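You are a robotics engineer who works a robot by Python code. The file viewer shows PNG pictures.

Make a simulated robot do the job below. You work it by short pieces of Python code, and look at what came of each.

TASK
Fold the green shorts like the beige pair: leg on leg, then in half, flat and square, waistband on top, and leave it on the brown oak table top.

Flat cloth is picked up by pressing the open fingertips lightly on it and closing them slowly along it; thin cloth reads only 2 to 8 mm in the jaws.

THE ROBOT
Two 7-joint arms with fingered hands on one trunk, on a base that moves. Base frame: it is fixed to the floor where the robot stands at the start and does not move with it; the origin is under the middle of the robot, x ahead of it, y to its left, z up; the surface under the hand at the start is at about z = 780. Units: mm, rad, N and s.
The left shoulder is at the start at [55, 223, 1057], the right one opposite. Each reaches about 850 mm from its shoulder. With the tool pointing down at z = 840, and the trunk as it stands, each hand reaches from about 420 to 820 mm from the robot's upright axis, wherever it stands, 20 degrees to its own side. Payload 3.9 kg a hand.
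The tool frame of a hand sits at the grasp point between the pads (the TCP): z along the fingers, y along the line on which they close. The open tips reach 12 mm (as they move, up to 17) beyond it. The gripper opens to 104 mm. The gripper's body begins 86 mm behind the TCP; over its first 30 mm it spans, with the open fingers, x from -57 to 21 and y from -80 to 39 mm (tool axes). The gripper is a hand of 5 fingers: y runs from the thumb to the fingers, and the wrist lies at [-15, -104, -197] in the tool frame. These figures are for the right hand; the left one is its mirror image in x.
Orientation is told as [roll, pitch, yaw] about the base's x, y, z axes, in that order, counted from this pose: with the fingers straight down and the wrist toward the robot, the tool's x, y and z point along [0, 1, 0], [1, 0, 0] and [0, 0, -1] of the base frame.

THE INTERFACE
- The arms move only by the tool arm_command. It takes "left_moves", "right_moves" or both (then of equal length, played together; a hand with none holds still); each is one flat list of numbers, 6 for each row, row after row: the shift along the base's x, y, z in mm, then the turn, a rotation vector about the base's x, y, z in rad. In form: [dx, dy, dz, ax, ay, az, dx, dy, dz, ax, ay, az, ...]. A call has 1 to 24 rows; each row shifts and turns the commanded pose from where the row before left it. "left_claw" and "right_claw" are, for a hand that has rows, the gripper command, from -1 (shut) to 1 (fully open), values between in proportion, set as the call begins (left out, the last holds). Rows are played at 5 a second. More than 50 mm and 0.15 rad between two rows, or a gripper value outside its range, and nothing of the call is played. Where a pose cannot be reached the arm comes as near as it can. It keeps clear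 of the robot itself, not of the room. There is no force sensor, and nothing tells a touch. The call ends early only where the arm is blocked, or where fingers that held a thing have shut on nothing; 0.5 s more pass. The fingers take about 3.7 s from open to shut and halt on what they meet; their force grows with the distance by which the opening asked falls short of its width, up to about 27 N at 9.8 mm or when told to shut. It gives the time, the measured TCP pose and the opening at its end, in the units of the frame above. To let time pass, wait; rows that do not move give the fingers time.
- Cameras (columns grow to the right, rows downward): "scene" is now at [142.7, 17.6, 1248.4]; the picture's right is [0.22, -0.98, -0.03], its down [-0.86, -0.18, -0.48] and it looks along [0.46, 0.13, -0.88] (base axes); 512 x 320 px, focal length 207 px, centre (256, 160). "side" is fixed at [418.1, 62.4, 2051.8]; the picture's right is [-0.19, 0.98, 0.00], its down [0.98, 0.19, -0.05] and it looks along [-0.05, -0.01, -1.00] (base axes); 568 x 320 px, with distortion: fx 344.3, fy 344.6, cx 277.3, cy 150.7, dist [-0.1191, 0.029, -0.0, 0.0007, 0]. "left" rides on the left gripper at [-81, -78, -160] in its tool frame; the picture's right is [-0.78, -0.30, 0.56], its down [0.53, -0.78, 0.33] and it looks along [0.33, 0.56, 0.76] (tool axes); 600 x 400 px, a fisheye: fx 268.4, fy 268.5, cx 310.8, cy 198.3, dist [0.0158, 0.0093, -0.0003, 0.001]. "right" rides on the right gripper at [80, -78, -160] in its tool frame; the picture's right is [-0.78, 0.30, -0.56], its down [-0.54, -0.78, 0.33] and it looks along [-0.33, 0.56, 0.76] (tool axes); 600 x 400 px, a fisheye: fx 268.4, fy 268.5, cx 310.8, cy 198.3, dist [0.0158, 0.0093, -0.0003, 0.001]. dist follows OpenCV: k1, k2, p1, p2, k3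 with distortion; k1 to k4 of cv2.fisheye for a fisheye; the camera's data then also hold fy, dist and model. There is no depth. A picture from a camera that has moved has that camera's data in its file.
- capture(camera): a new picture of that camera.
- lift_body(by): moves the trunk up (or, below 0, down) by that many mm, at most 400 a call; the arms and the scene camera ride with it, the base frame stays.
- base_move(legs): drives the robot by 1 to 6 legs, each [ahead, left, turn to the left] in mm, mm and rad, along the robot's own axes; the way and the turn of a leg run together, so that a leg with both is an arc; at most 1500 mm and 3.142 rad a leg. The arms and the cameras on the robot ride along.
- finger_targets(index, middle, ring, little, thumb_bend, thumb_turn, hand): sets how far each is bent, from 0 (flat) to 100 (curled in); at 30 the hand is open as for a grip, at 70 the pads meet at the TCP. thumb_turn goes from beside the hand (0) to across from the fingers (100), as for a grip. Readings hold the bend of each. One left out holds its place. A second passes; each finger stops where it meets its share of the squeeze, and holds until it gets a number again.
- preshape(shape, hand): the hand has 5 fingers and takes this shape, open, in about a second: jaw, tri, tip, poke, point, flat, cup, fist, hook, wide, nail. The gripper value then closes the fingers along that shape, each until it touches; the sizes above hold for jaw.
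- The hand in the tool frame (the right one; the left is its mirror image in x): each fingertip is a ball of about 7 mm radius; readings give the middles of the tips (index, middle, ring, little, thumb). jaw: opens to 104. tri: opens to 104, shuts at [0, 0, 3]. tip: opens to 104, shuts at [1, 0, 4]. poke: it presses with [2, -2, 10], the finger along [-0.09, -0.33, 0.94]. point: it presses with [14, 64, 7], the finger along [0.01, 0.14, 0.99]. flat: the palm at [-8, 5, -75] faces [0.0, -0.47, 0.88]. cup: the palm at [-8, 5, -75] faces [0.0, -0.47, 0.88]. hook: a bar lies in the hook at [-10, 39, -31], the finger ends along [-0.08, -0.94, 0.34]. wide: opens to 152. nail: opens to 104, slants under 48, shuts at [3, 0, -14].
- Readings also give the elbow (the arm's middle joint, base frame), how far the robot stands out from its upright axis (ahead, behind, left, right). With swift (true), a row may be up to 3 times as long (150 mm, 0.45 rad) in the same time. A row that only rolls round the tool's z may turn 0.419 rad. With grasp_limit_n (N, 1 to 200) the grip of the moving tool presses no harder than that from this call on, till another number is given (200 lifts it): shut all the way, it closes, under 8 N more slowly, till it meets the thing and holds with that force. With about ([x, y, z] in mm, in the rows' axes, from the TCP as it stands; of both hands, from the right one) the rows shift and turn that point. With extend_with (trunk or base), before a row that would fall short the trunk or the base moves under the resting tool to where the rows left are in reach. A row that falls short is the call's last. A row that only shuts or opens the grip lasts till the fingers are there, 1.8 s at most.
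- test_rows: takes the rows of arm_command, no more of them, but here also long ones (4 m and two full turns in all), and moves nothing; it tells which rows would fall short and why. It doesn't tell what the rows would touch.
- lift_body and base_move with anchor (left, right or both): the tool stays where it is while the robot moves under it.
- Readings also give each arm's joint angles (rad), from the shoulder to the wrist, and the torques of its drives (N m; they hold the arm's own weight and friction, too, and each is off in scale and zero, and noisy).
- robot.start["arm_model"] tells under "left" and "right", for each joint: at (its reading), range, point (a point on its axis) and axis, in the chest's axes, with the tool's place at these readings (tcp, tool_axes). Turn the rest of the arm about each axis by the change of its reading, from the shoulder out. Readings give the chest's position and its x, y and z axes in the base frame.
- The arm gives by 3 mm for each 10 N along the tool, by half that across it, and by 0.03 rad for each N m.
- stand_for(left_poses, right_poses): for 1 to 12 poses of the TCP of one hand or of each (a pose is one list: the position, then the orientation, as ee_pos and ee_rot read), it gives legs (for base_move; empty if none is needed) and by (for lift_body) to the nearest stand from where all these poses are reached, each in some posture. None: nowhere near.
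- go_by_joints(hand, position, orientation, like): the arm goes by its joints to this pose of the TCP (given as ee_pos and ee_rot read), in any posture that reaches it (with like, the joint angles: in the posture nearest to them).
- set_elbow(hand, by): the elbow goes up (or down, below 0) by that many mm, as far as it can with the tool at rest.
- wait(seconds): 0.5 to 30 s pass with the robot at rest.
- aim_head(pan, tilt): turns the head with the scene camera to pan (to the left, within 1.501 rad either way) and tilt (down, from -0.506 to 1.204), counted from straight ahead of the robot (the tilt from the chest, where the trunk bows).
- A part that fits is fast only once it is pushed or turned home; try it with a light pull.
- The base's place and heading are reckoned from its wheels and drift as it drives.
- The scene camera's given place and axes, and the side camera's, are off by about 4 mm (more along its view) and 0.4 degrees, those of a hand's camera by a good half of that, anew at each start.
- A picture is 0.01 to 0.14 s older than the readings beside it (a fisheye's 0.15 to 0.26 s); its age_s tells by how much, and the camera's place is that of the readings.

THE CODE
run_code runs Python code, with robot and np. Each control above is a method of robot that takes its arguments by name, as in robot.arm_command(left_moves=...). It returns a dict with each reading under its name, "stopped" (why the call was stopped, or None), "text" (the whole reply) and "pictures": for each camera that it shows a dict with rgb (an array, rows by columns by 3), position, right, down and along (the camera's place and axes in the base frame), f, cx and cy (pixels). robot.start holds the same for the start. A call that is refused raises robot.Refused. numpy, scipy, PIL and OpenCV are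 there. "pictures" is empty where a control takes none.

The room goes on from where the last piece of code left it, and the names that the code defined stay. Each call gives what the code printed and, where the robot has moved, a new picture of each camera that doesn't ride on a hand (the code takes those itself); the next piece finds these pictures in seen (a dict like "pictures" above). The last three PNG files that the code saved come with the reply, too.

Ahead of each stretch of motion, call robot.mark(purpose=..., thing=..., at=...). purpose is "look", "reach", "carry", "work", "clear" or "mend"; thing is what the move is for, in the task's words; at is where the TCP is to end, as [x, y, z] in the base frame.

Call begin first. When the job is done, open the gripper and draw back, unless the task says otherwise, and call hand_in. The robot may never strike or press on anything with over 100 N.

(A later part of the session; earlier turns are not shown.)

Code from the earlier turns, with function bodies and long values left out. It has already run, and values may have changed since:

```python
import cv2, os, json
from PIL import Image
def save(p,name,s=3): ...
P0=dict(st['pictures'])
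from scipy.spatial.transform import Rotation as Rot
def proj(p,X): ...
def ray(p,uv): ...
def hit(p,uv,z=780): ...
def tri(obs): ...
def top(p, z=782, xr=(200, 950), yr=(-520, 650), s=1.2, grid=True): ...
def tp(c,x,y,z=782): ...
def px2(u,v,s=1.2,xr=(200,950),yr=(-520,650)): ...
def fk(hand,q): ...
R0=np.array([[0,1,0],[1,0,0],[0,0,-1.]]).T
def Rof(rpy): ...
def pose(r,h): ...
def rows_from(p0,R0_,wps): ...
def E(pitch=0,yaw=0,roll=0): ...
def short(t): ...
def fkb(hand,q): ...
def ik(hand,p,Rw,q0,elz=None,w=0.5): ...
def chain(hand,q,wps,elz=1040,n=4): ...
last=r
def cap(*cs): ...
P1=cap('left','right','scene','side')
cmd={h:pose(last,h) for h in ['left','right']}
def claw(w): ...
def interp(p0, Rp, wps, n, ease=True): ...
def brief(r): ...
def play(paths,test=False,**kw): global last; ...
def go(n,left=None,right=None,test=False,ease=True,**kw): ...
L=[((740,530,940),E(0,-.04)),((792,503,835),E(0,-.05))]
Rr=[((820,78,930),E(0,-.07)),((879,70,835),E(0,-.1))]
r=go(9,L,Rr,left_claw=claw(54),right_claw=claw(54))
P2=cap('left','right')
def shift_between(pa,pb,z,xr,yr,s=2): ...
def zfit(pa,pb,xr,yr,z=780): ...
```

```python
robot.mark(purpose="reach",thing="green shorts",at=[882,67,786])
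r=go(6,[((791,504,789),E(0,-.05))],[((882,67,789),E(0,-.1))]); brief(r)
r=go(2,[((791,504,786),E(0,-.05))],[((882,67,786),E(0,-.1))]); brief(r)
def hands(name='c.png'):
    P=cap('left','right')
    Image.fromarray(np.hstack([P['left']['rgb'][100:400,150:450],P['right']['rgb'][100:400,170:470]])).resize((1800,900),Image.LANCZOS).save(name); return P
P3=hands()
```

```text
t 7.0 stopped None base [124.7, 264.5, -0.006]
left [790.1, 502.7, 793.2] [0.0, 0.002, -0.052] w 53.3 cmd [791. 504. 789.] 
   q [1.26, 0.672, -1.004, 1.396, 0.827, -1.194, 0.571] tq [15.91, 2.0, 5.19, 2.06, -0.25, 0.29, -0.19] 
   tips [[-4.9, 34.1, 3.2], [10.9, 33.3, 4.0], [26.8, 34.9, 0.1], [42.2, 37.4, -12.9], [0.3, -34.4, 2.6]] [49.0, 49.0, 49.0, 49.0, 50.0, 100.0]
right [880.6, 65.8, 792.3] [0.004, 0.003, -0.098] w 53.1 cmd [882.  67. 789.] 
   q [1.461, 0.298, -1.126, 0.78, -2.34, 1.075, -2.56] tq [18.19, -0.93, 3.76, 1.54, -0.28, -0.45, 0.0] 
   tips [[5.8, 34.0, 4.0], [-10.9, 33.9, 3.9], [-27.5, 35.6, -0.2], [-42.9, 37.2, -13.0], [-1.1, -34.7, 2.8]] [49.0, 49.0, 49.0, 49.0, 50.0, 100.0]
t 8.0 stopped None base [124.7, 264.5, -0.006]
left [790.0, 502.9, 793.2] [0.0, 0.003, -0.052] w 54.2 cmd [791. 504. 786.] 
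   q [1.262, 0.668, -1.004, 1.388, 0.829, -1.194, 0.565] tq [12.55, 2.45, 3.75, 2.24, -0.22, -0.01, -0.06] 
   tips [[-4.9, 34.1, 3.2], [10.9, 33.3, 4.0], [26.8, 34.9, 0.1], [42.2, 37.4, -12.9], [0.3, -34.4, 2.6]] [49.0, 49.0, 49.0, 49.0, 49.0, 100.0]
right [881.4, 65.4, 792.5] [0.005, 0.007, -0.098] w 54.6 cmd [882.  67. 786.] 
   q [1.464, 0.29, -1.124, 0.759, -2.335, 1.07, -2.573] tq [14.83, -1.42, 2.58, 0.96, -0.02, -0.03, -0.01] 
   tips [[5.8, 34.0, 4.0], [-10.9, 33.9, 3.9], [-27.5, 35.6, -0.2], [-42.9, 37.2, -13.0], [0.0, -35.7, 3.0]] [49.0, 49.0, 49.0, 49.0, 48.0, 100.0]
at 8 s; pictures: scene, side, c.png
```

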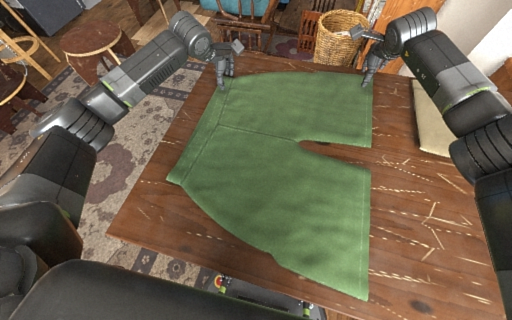

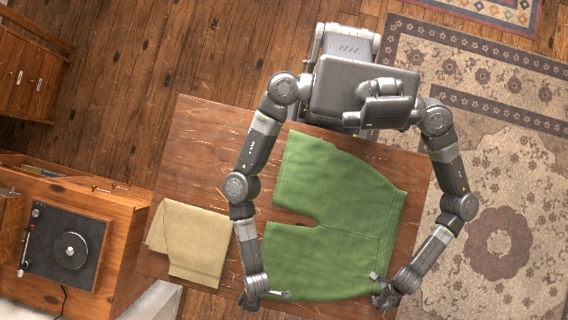

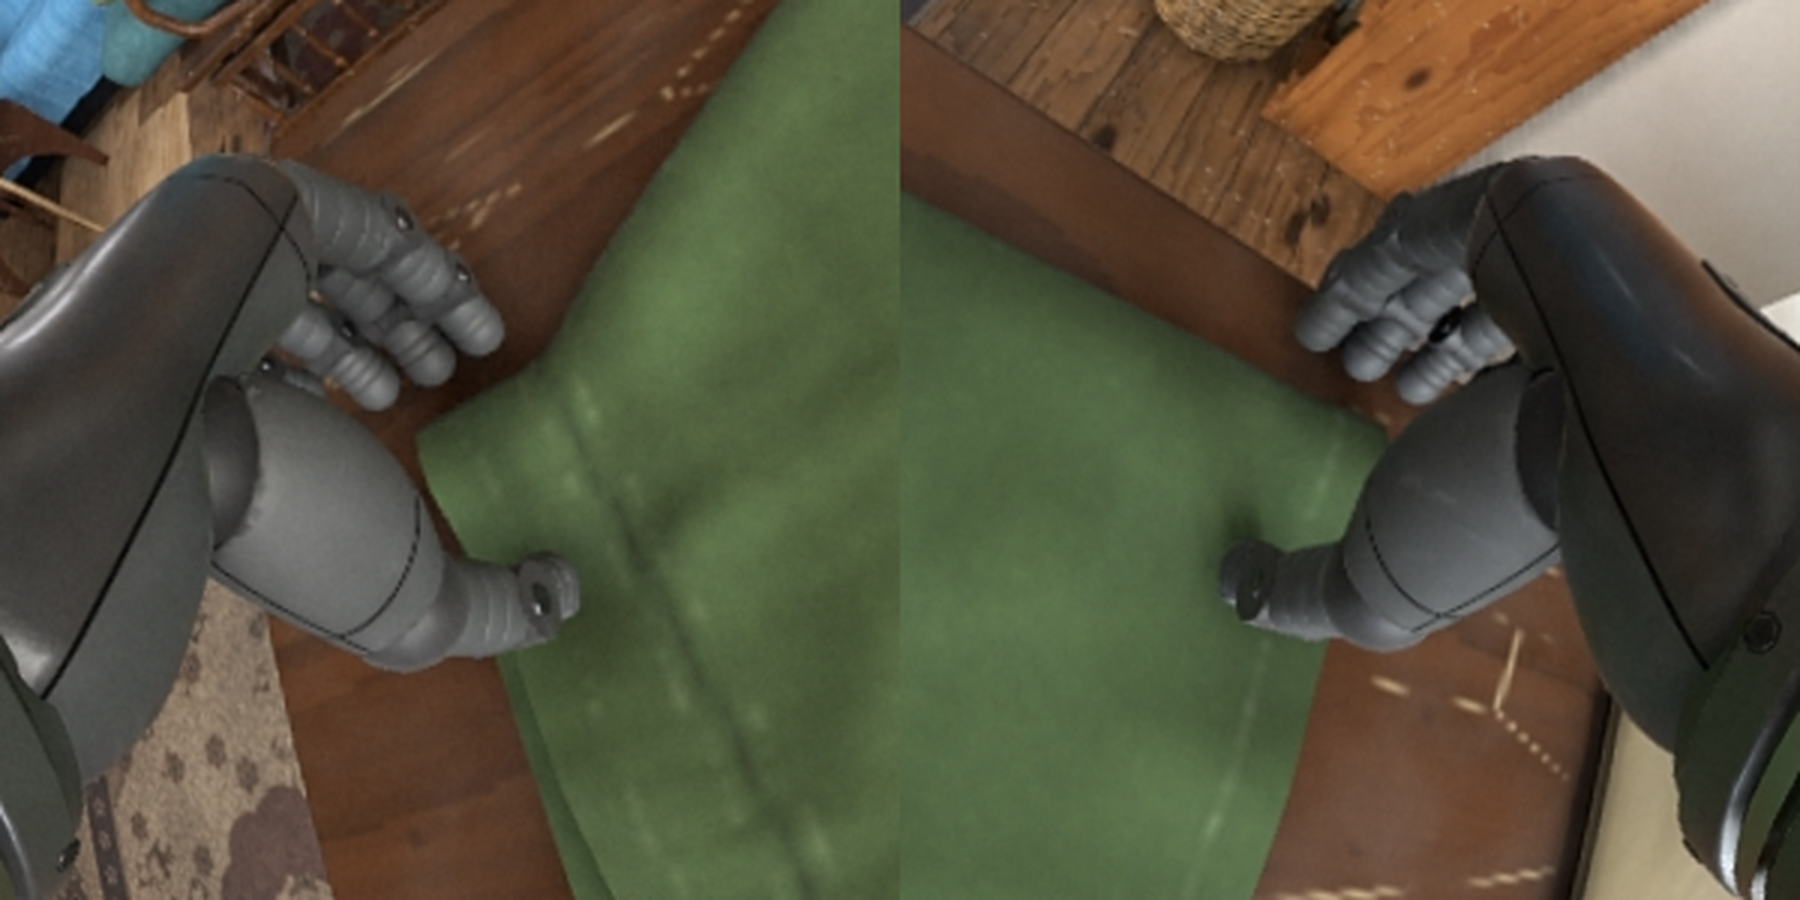

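```python
robot.mark(purpose="reach",thing="green shorts",at=[882,67,790])
paths={h:[(cmd[h][0]+np.array([0,0,min(2,0.7*(k+1))]),cmd[h][1]) for k in range(11)] for h in cmd}
r=play(paths,left_claw=-1,right_claw=-1); brief(r)
P4=hands()
```

```text
t 12.5 stopped None base [124.7, 264.5, -0.006]
left [789.8, 502.9, 793.0] [0.0, -0.004, -0.052] w 0.0 cmd [791. 504. 788.] 
   q [1.258, 0.672, -1.004, 1.398, 0.822, -1.189, 0.572] tq [14.67, 2.52, 4.75, 2.17, -0.46, 0.42, -0.07] 
   tips [[-5.9, -0.3, 3.2], [12.1, -0.7, 2.9], [27.4, 0.3, 1.0], [41.5, 1.6, -11.7], [-1.3, -17.0, 2.8]] [71.0, 72.0, 72.0, 72.0, 62.0, 100.0]
right [880.9, 66.9, 792.4] [0.005, 0.0, -0.096] w 0.0 cmd [882.  67. 788.] 
   q [1.461, 0.297, -1.127, 0.778, -2.34, 1.07, -2.56] tq [17.27, 0.59, 3.34, 0.93, -0.63, -0.14, -0.03] 
   tips [[6.4, -2.1, 2.9], [-11.6, -3.0, 3.4], [-27.8, -0.8, 1.4], [-43.3, 2.4, -12.0], [1.0, -16.9, 2.2]] [71.0, 72.0, 72.0, 72.0, 61.0, 100.0]
at 13 s; pictures: scene, side, c.png
```

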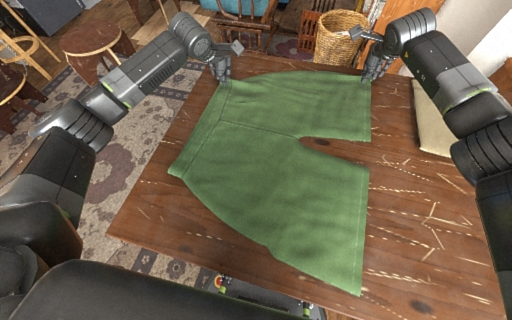

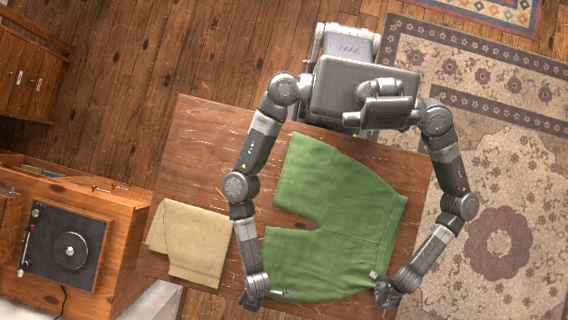

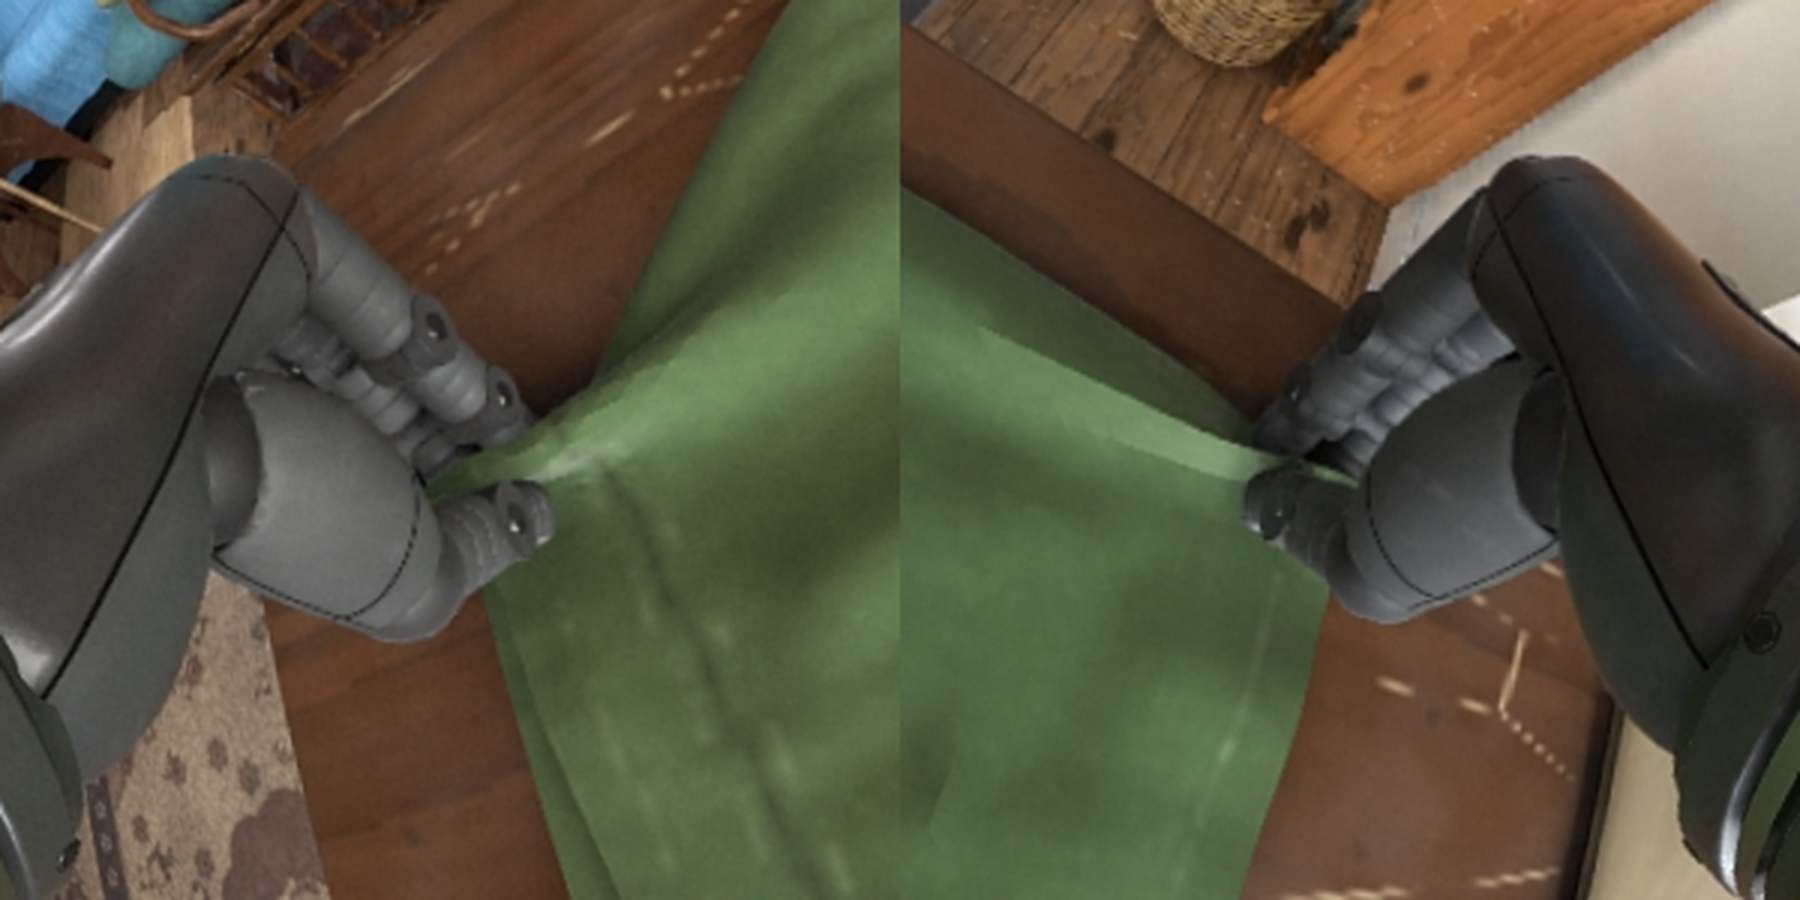

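```python
def tops(name='a.png',z=784,xr=(230,950),yr=(-20,620),s=1.4,P=None):
    P=P or cap('scene','side')
    Image.fromarray(np.hstack([top(P[c],z,xr,yr,s) for c in ['side','scene']])).save(name); return P
P5=tops()
```

```text
at 13 s; pictures: a.png
```

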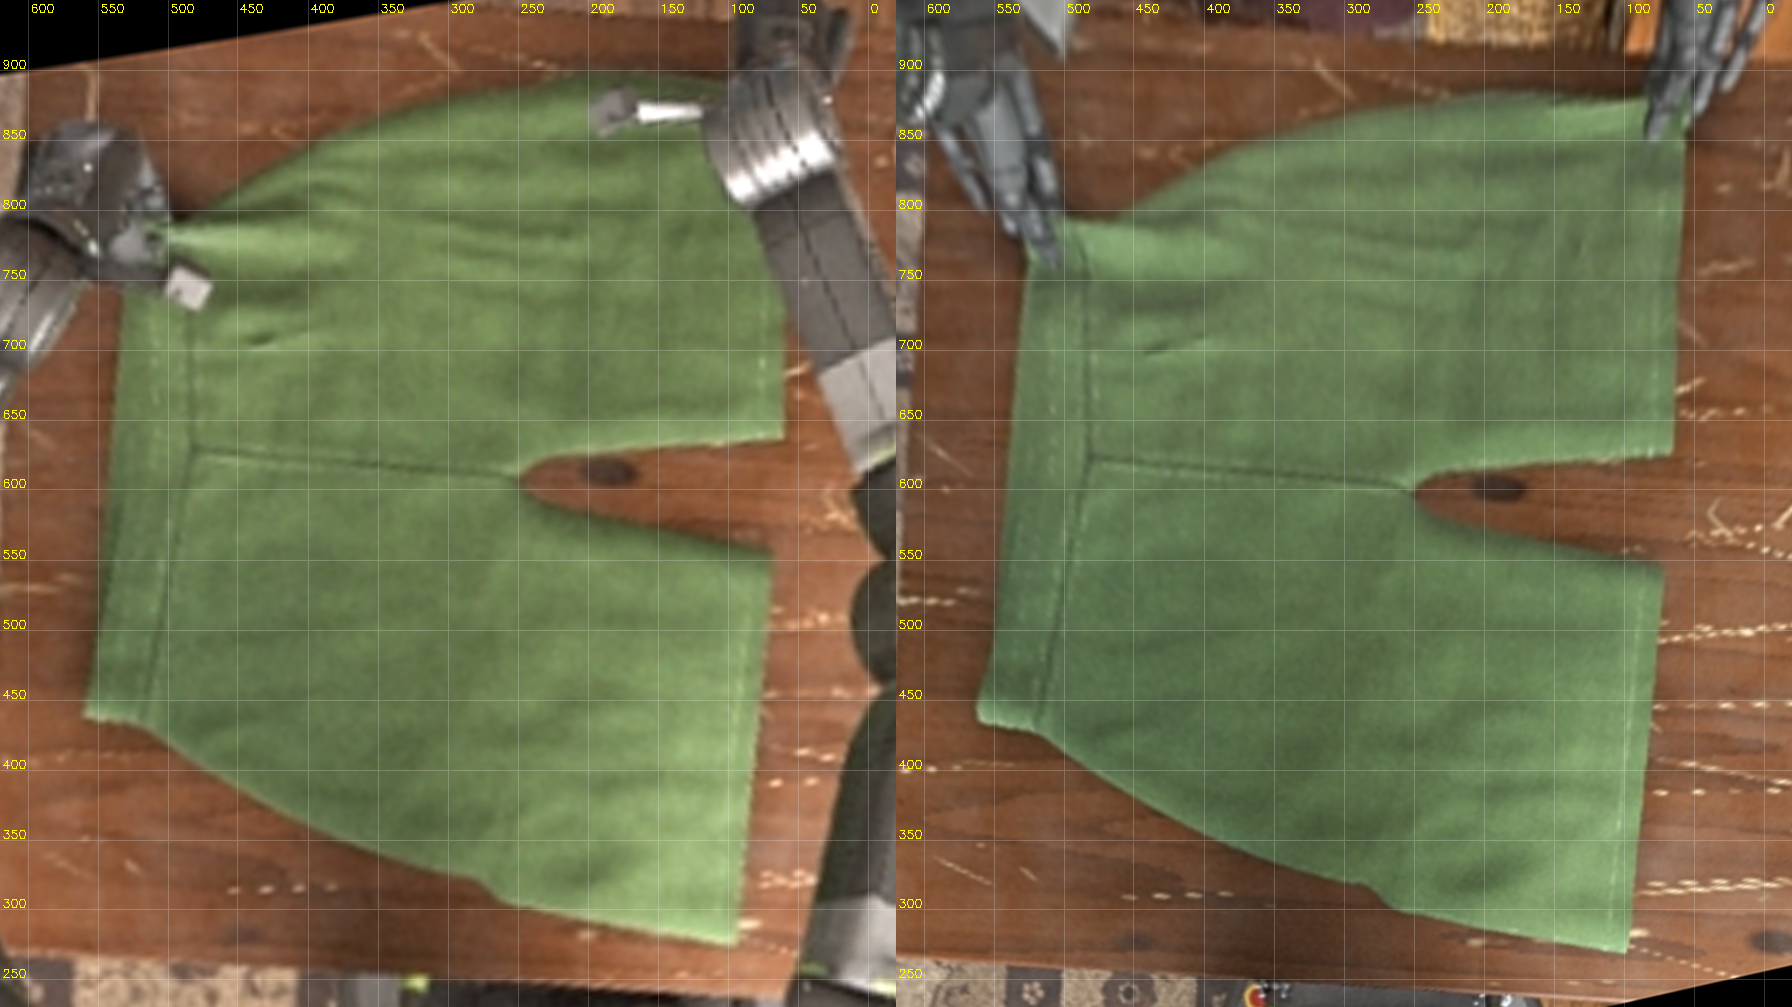

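```python
O=np.array([625,476,784.]); U=np.array([.09,.996,0]); N=np.array([.996,-.09,0]); Z=np.array([0,0,1.])
OFF=np.array([0,-14,7.])   # where the cloth leaves the pinch, tool frame
def tcp_for(exit,Rw): return exit-(Rw.as_matrix()@R0)@OFF
def arc(h,deg):
    f=deg/180; k=1-0.08*np.sin(np.radians(deg))**0.7
    if h=='left': R=147; s=39-5*f-2*np.sin(np.pi*f); Rw=E(-.45*f,-.05-.06*f)
    else: R=275-13*min(1,f*3); s=-385+3*np.sin(np.pi*f); Rw=E(-.36*f,-.1+.3*f)
    ex=O+U*s+R*k*(N*np.cos(np.radians(deg))+Z*np.sin(np.radians(deg)))+Z*2
    return tcp_for(ex,Rw),Rw
for d in [0,15,30,60,85,120,150,170]: print(d,arc('left',d)[0].round(),arc('right',d)[0].round())
sh=np.array([300,0,0])
W={h:[arc(h,d) for d in [15,30,60,85]]+[(arc(h,d)[0]+sh,arc(h,d)[1]) for d in [85,120,150,165,175]] for h in cmd}
for h in W: W[h]+=[(W[h][-1][0]+np.array([-60,0,5]),W[h][-1][1]),(W[h][-1][0]+np.array([-70,0,80]),W[h][-1][1])]
print(play(W,test=True))
robot.mark(purpose="work",thing="green shorts",at=[float(v) for v in arc('right',85)[0].round()])
r=play({h:[arc(h,d) for d in [2,5,9,14,20,26]] for h in cmd}); brief(r)
P6=hands()
```

```text
0 [789. 501. 793.] [878.  66. 793.]
15 [779. 501. 830.] [857.  69. 862.]
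30 [762. 501. 864.] [824.  73. 921.]
60 [709. 504. 913.] [ 725.   84. 1005.]
85 [652. 508. 931.] [ 624.   94. 1035.]
120 [571. 515. 915.] [ 481.  107. 1007.]
150 [518. 520. 868.] [387. 115. 921.]
170 [497. 521. 823.] [350. 118. 842.]
every row is in reach
t 14.3 stopped None base [124.6, 264.5, -0.006]
left [766.5, 500.0, 857.6] [0.005, -0.065, -0.059] w 0.0 cmd [767.5 501.1 855.4] 
   q [1.319, 0.763, -0.979, 1.606, 0.843, -1.295, 0.649] tq [17.86, 2.37, 7.18, 2.12, -0.55, 0.64, -0.12] 
   tips [[-7.8, -0.2, 3.1], [12.7, -2.0, 3.3], [27.4, 0.3, 1.0], [41.5, 1.6, -11.7], [-1.2, -15.9, 1.6]] [71.0, 72.0, 72.0, 72.0, 62.0, 100.0]
right [833.8, 70.8, 907.7] [-0.004, -0.052, -0.059] w 0.0 cmd [834.4  72.3 906.5] 
   q [1.566, 0.487, -1.11, 1.234, -2.304, 1.34, -2.435] tq [19.6, -0.4, 6.15, 1.12, -0.71, -0.55, 0.01] 
   tips [[6.4, -0.8, 3.2], [-11.6, -3.0, 3.4], [-27.8, -0.8, 1.4], [-43.3, 2.4, -12.0], [0.9, -15.6, 2.3]] [71.0, 72.0, 72.0, 72.0, 62.0, 100.0]
at 15 s; pictures: scene, side, c.png
```

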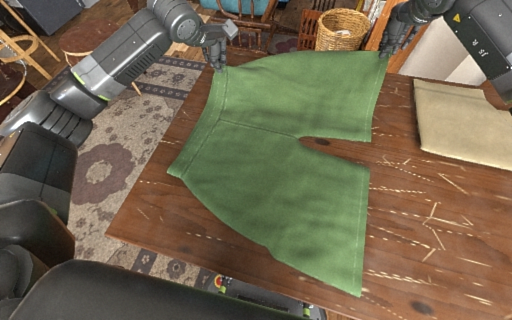

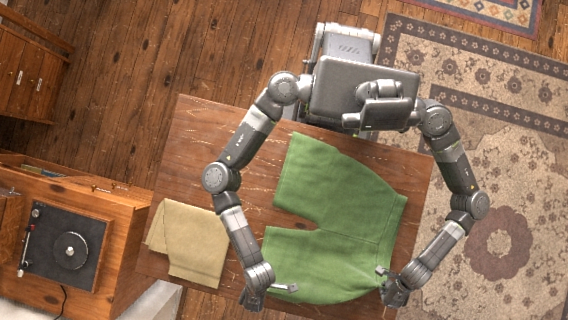

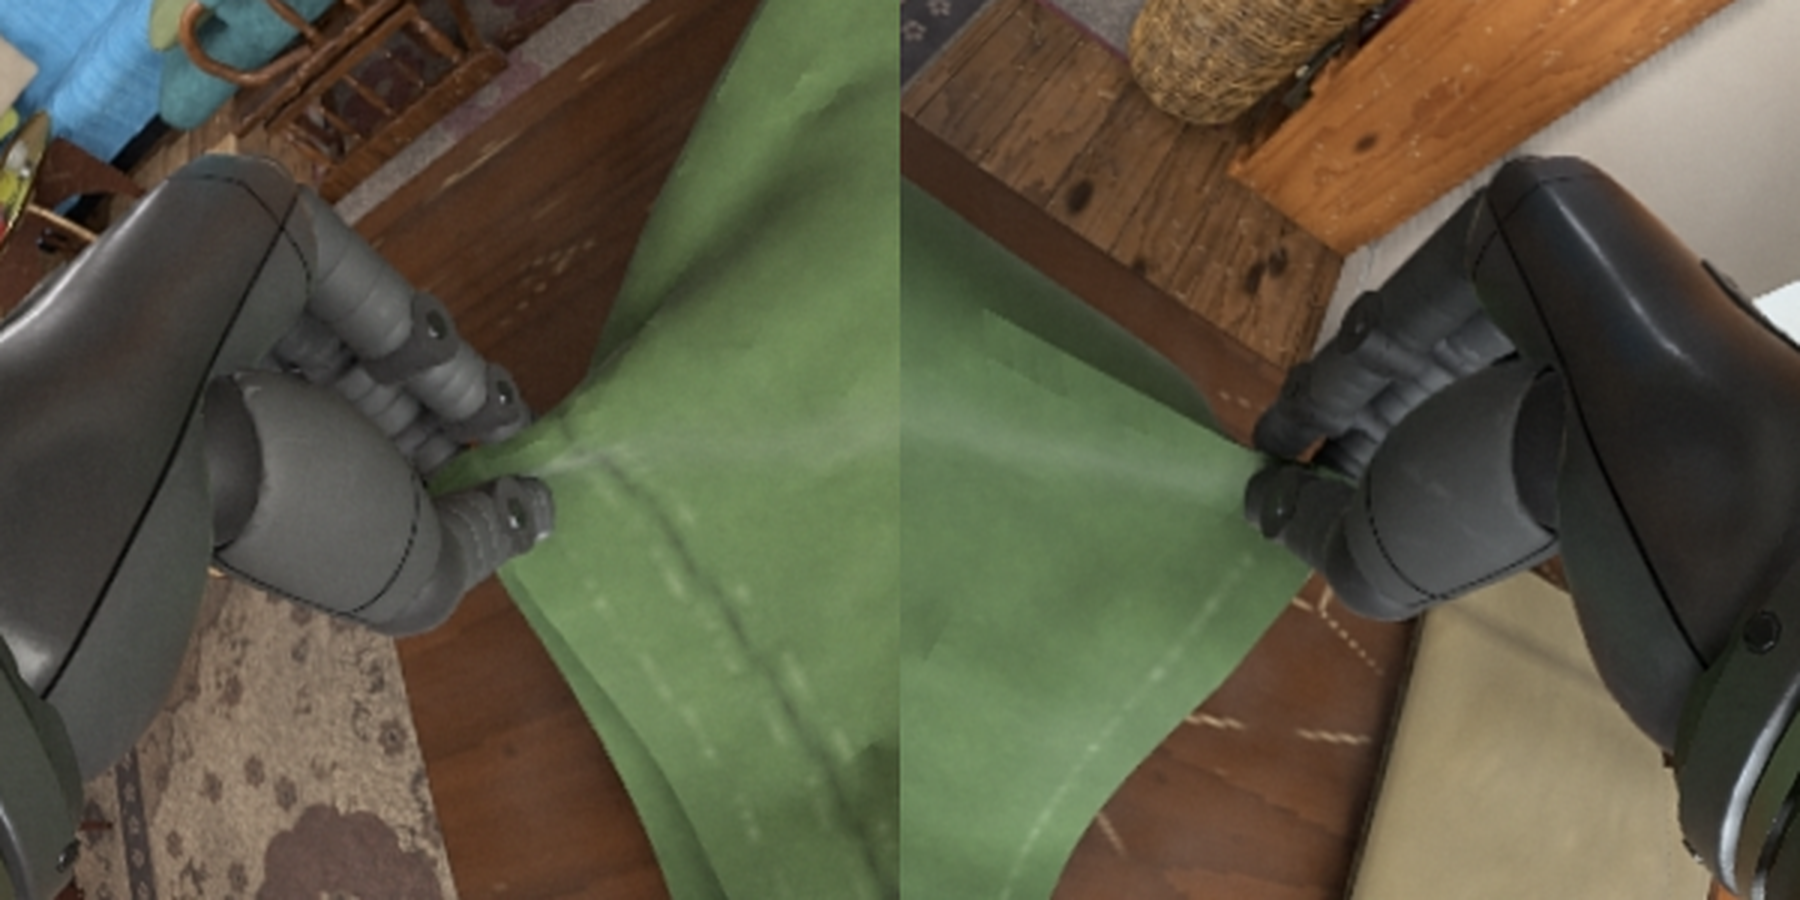

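```python
r=play({h:[arc(h,d) for d in [31,37,44,51,58,65,72,78,83,86]] for h in cmd}); brief(r)
P7=hands()
save(robot.capture(camera='scene')['pictures']['scene'],'s.png',3)
```

```text
t 17.1 stopped None base [124.7, 264.5, -0.006]
left [648.3, 507.2, 932.5] [0.007, -0.211, -0.077] w 0.0 cmd [649.7 508.7 930.8] 
   q [1.279, 1.068, -0.859, 2.173, 0.887, -1.405, 0.878] tq [11.92, 4.07, 7.29, 1.16, -0.71, 0.69, -0.09] 
   tips [[-7.4, 1.3, 4.2], [12.2, -0.7, 3.3], [27.4, 0.3, 1.0], [41.5, 1.6, -11.7], [-1.2, -15.9, 1.6]] [71.0, 72.0, 72.0, 72.0, 62.0, 100.0]
right [619.4, 93.1, 1036.6] [0.0, -0.176, 0.042] w 0.0 cmd [ 620.    94.6 1035.8] 
   q [1.707, 0.789, -0.965, 2.131, -2.068, 1.772, -2.068] tq [13.26, -0.08, 6.16, -1.96, -0.95, -0.44, 0.01] 
   tips [[6.4, -0.8, 3.2], [-11.6, -3.0, 3.4], [-27.8, -0.8, 1.4], [-43.3, 2.4, -12.0], [0.9, -15.6, 2.3]] [71.0, 72.0, 72.0, 72.0, 61.0, 100.0]
at 18 s; pictures: scene, side, c.png, s.png
```

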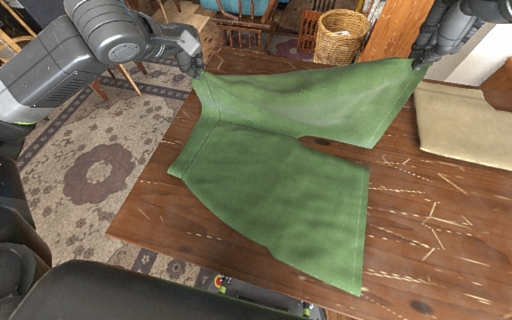

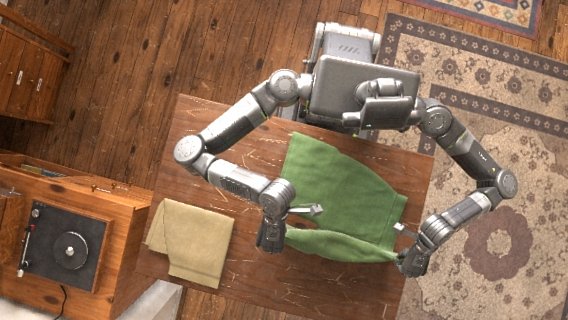

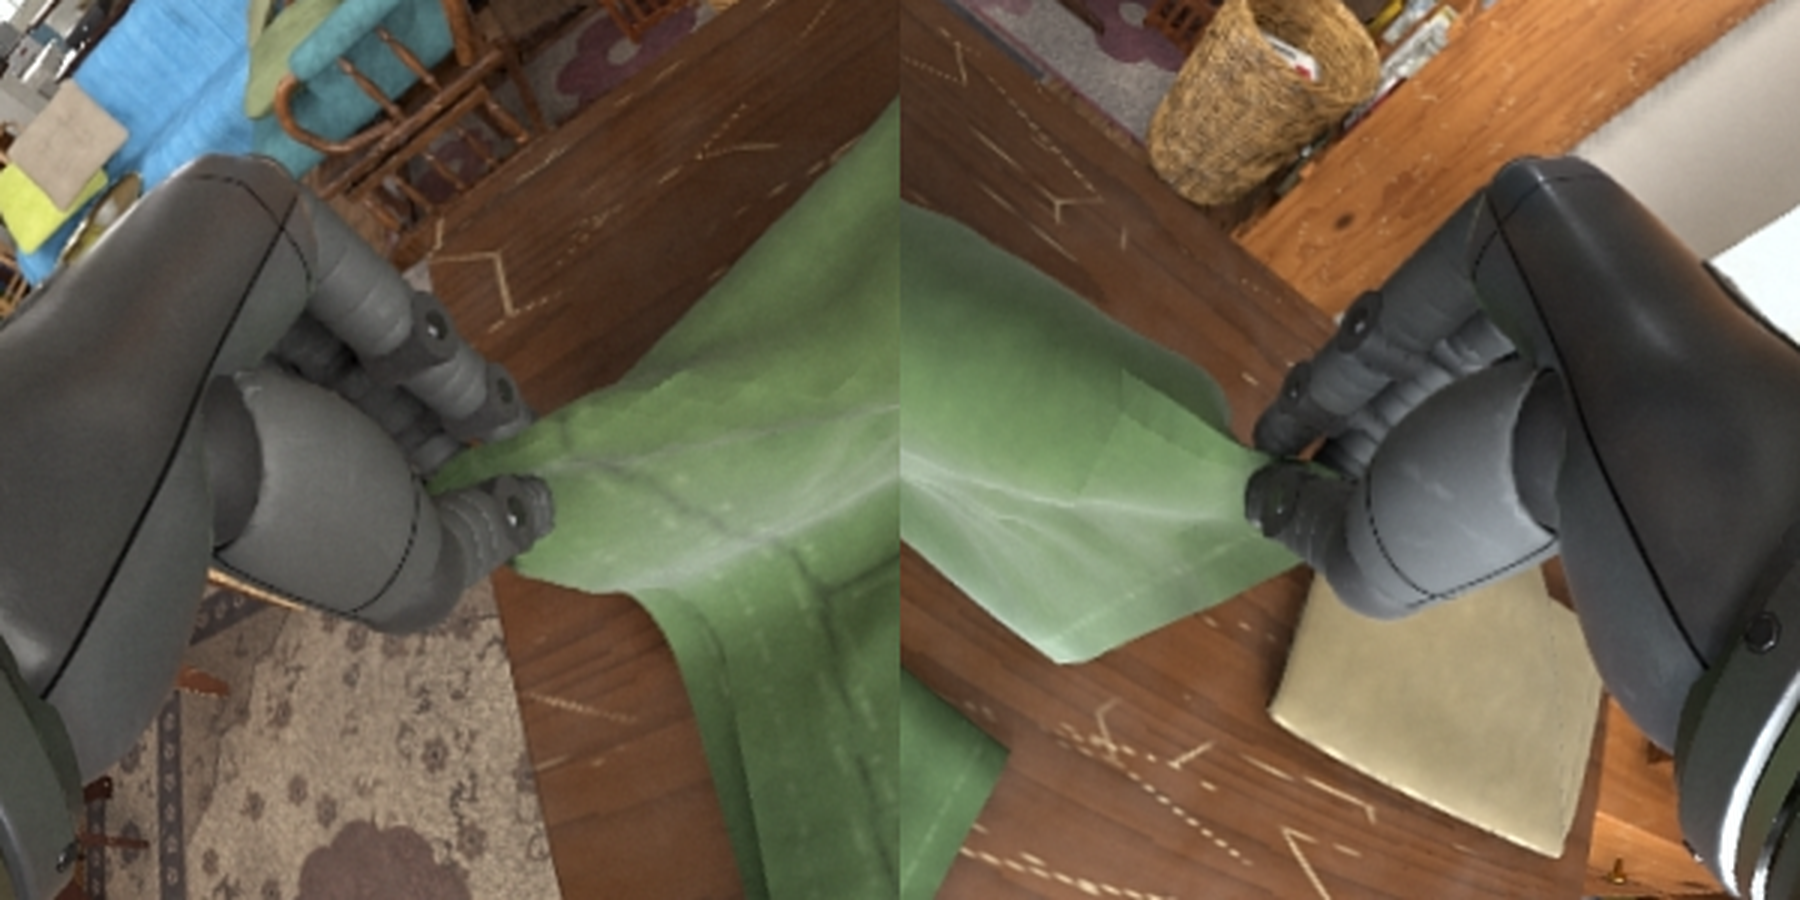

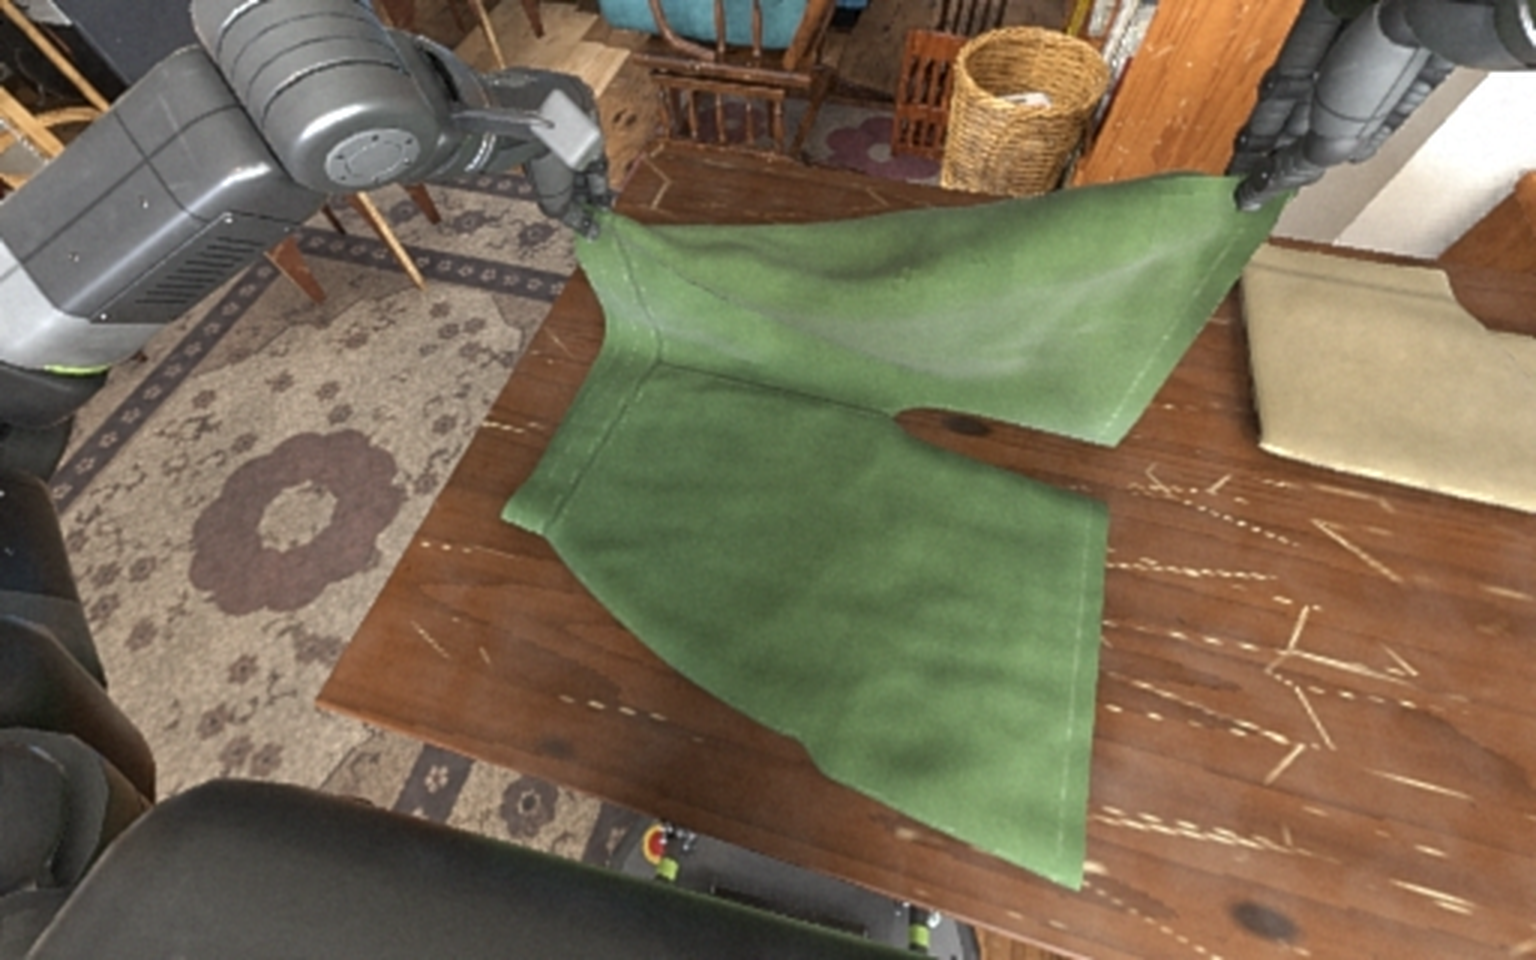

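```python
Pa=cap('left','right','side')
r=robot.base_move(legs=[[-295,0,0]],anchor='both'); last=r; brief(r)
P8=cap('left','right','side','scene')
Image.fromarray(np.hstack([P8['left']['rgb'],P8['right']['rgb']])).resize((1920,640),Image.LANCZOS).save('c.png')
save(P8['side']['rgb'][120:320,220:460],'a.png',5)
save(P8['scene']['rgb'][0:230,130:430],'s.png',5)
```

```text
t 24.8 stopped None base [-165.5, 259.9, -0.011]
left [655.7, 503.8, 931.9] [0.005, -0.216, -0.082] w 0.0 cmd [649.7 508.7 930.8] 
   q [1.656, 0.278, -0.913, 0.513, 0.901, -0.941, 0.079] tq [22.74, 0.46, 3.04, 4.54, -0.28, 0.98, -0.04] 
   tips [[-7.4, 1.3, 4.2], [12.2, -0.7, 3.3], [27.4, 0.3, 1.0], [41.5, 1.6, -11.7], [-1.2, -15.9, 1.6]] [71.0, 72.0, 72.0, 72.0, 62.0, 100.0]
right [624.3, 90.1, 1037.0] [0.0, -0.174, 0.04] w 0.0 cmd [ 620.    94.6 1035.8] 
   q [1.866, 0.187, -1.101, 0.572, -2.166, 1.157, -2.836] tq [21.72, -0.23, 3.52, 2.19, -0.51, -0.76, 0.11] 
   tips [[6.4, -0.8, 3.2], [-11.6, -3.0, 3.4], [-27.8, -0.8, 1.4], [-43.3, 2.4, -12.0], [0.9, -15.6, 2.3]] [71.0, 72.0, 72.0, 72.0, 61.0, 100.0]
at 25 s; pictures: scene, side, c.png, a.png, s.png
```

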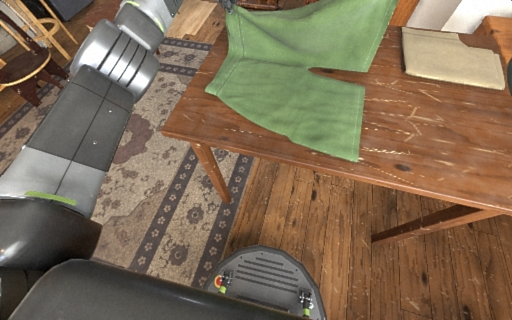

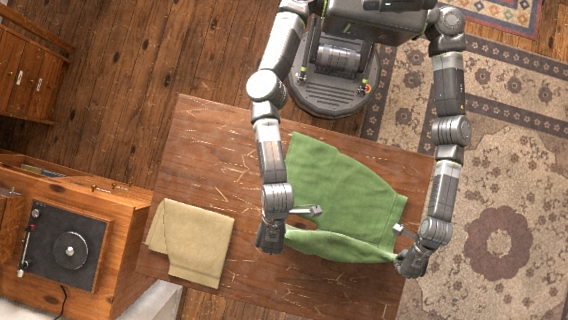

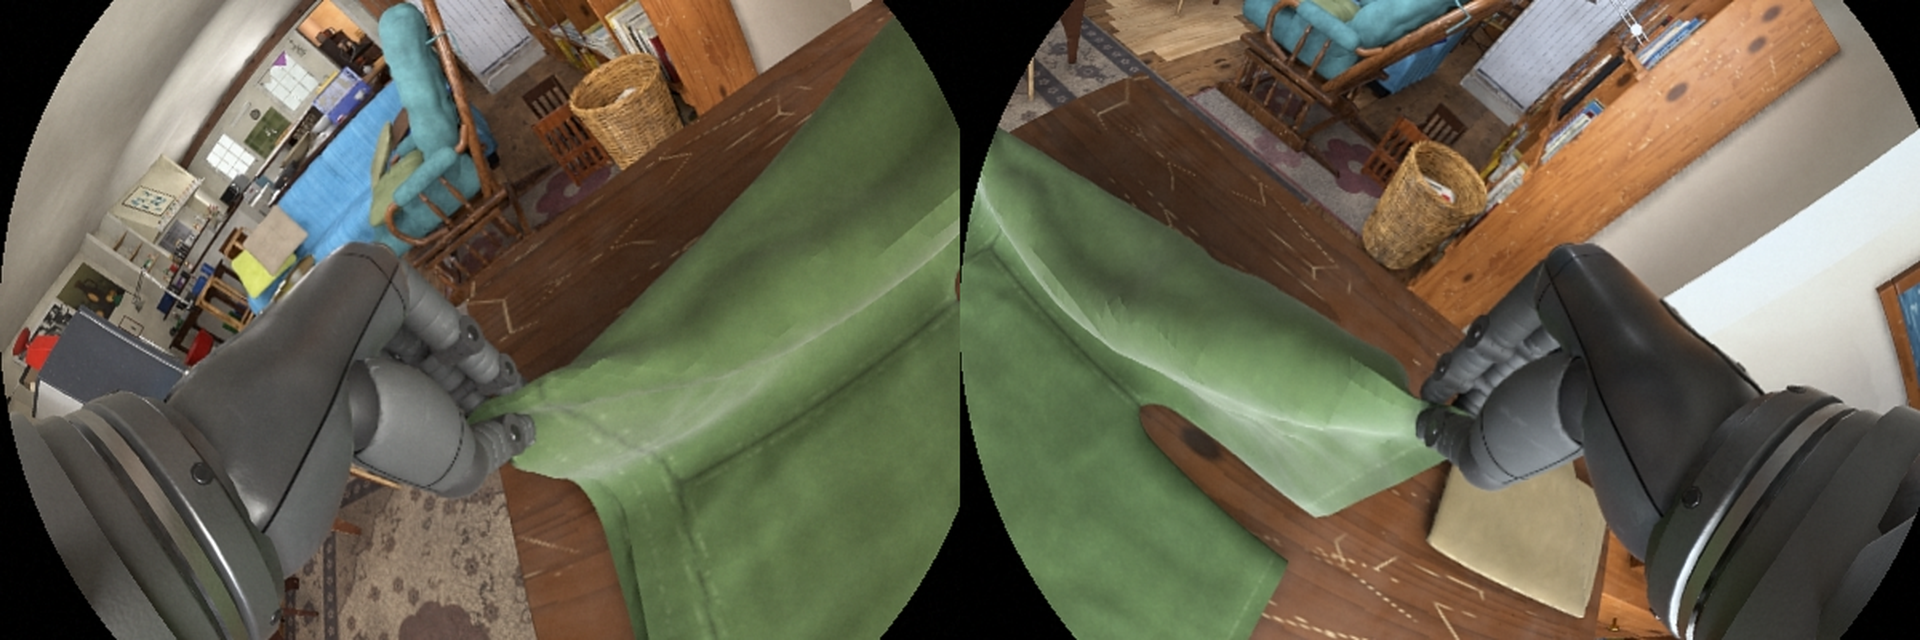

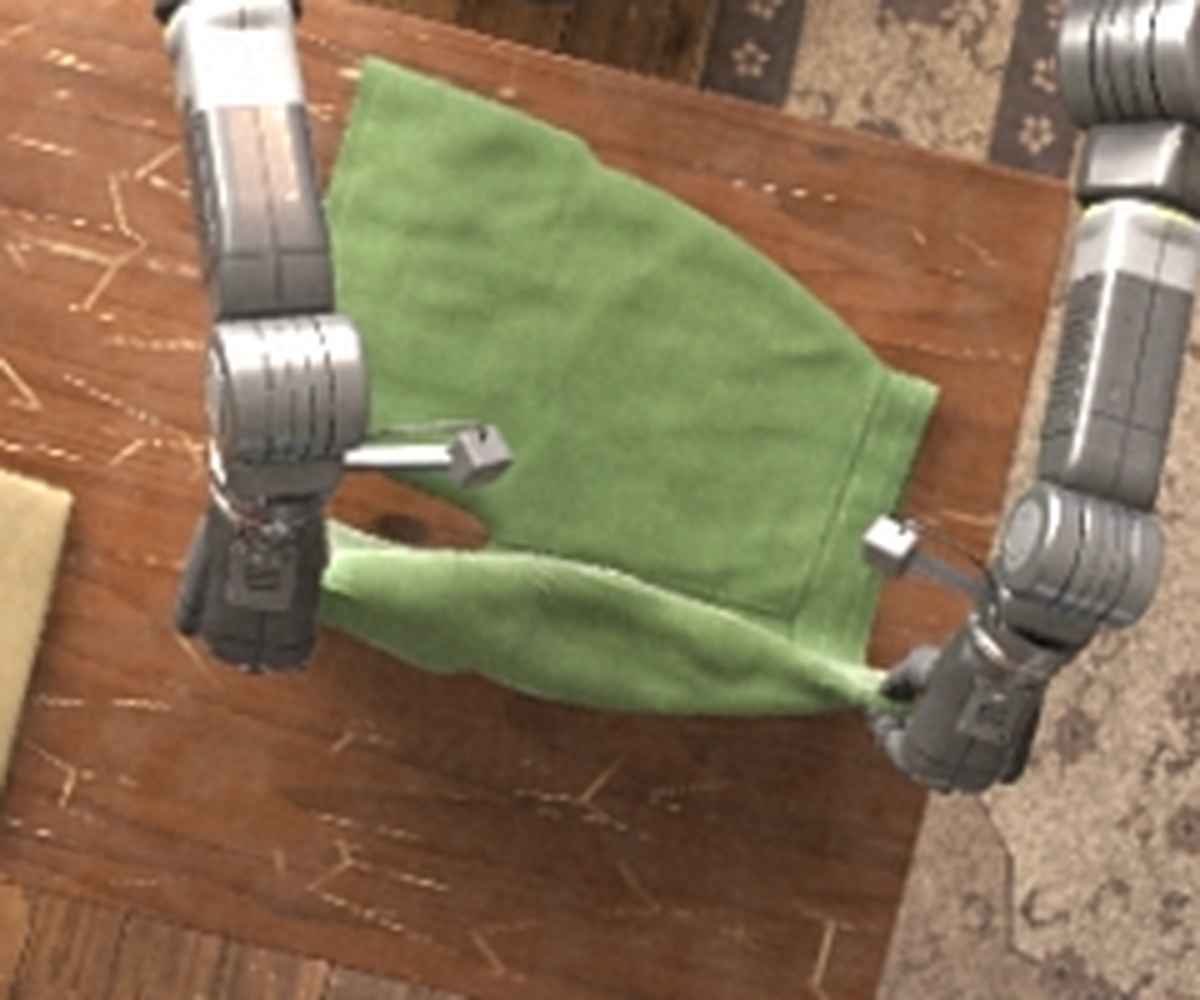

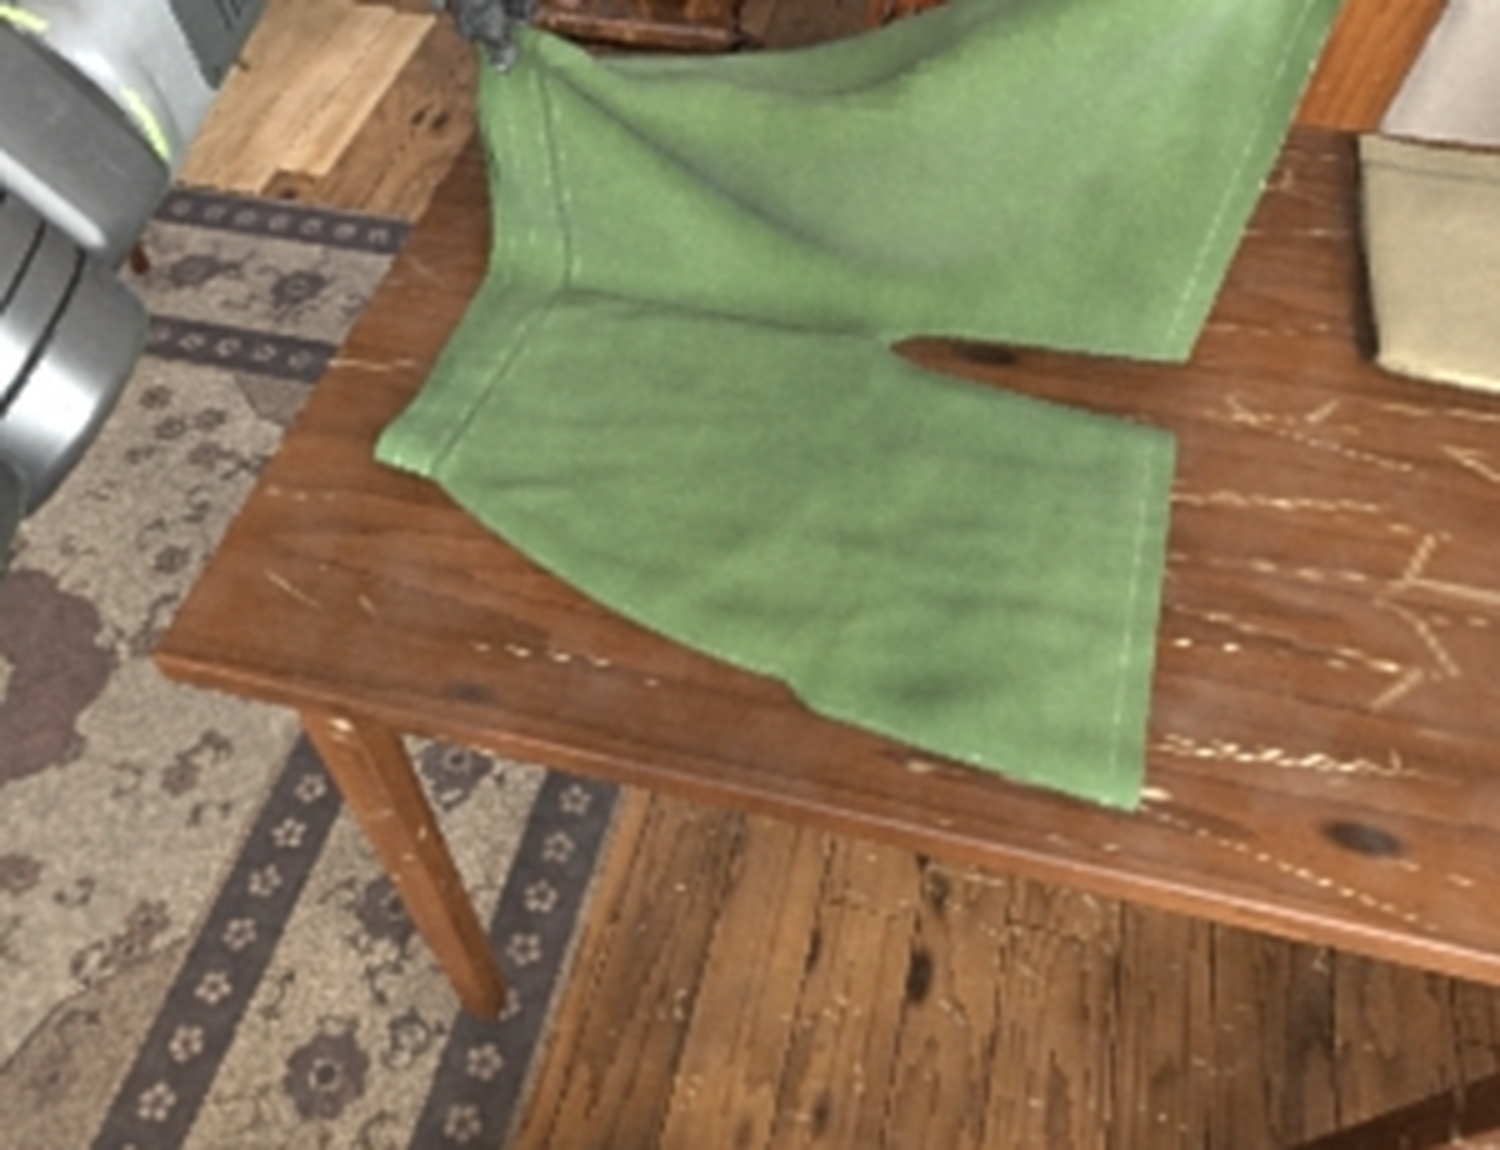

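```python
def sync(r):
    for h in cmd:
        p,R=pose(r,h); cmd[h]=(p+np.array([1,1.3,-1.3]),R)
sync(last)
for n,pa,xr,yr in [('R2',P2['right'],(885,935),(260,350)),('L2',P2['left'],(885,935),(260,350)),('R7',Pa['right'],(530,620),(-50,40)),('R8',P8['right'],(530,620),(-50,40)),('R8',P8['right'],(780,900),(250,400)),('L7',Pa['left'],(780,900),(350,520)),('L8',P8['left'],(780,900),(350,520)),('S5',P5['scene'],(300,500),(-100,50)),('S8',P8['scene'],(300,500),(-100,50))]:
    print(n,shift_between(pa,P8['side'] if n[1] in '78' else P0['side'],780,xr,yr))
Image.fromarray(np.hstack([top(P8[c],784,(230,750),(-20,620),1.4) for c in ['side','scene']])).save('a.png')
```

```text
R2 (0.5453062653541565, array([ 0., -8.]))
L2 (0.7888447642326355, array([-2.5, -6. ]))
R7 (0.7678602933883667, array([-2.5, -3. ]))
R8 (0.767025887966156, array([ 0., -5.]))
R8 (0.4040869474411011, array([ 1., -8.]))
L7 (0.5687438249588013, array([-3.5, -3. ]))
L8 (0.557797372341156, array([ 0. , -4.5]))
S5 (0.7982910871505737, array([-7.,  6.]))
S8 (0.3573058545589447, array([-8.,  7.]))
at 25 s; pictures: a.png
```

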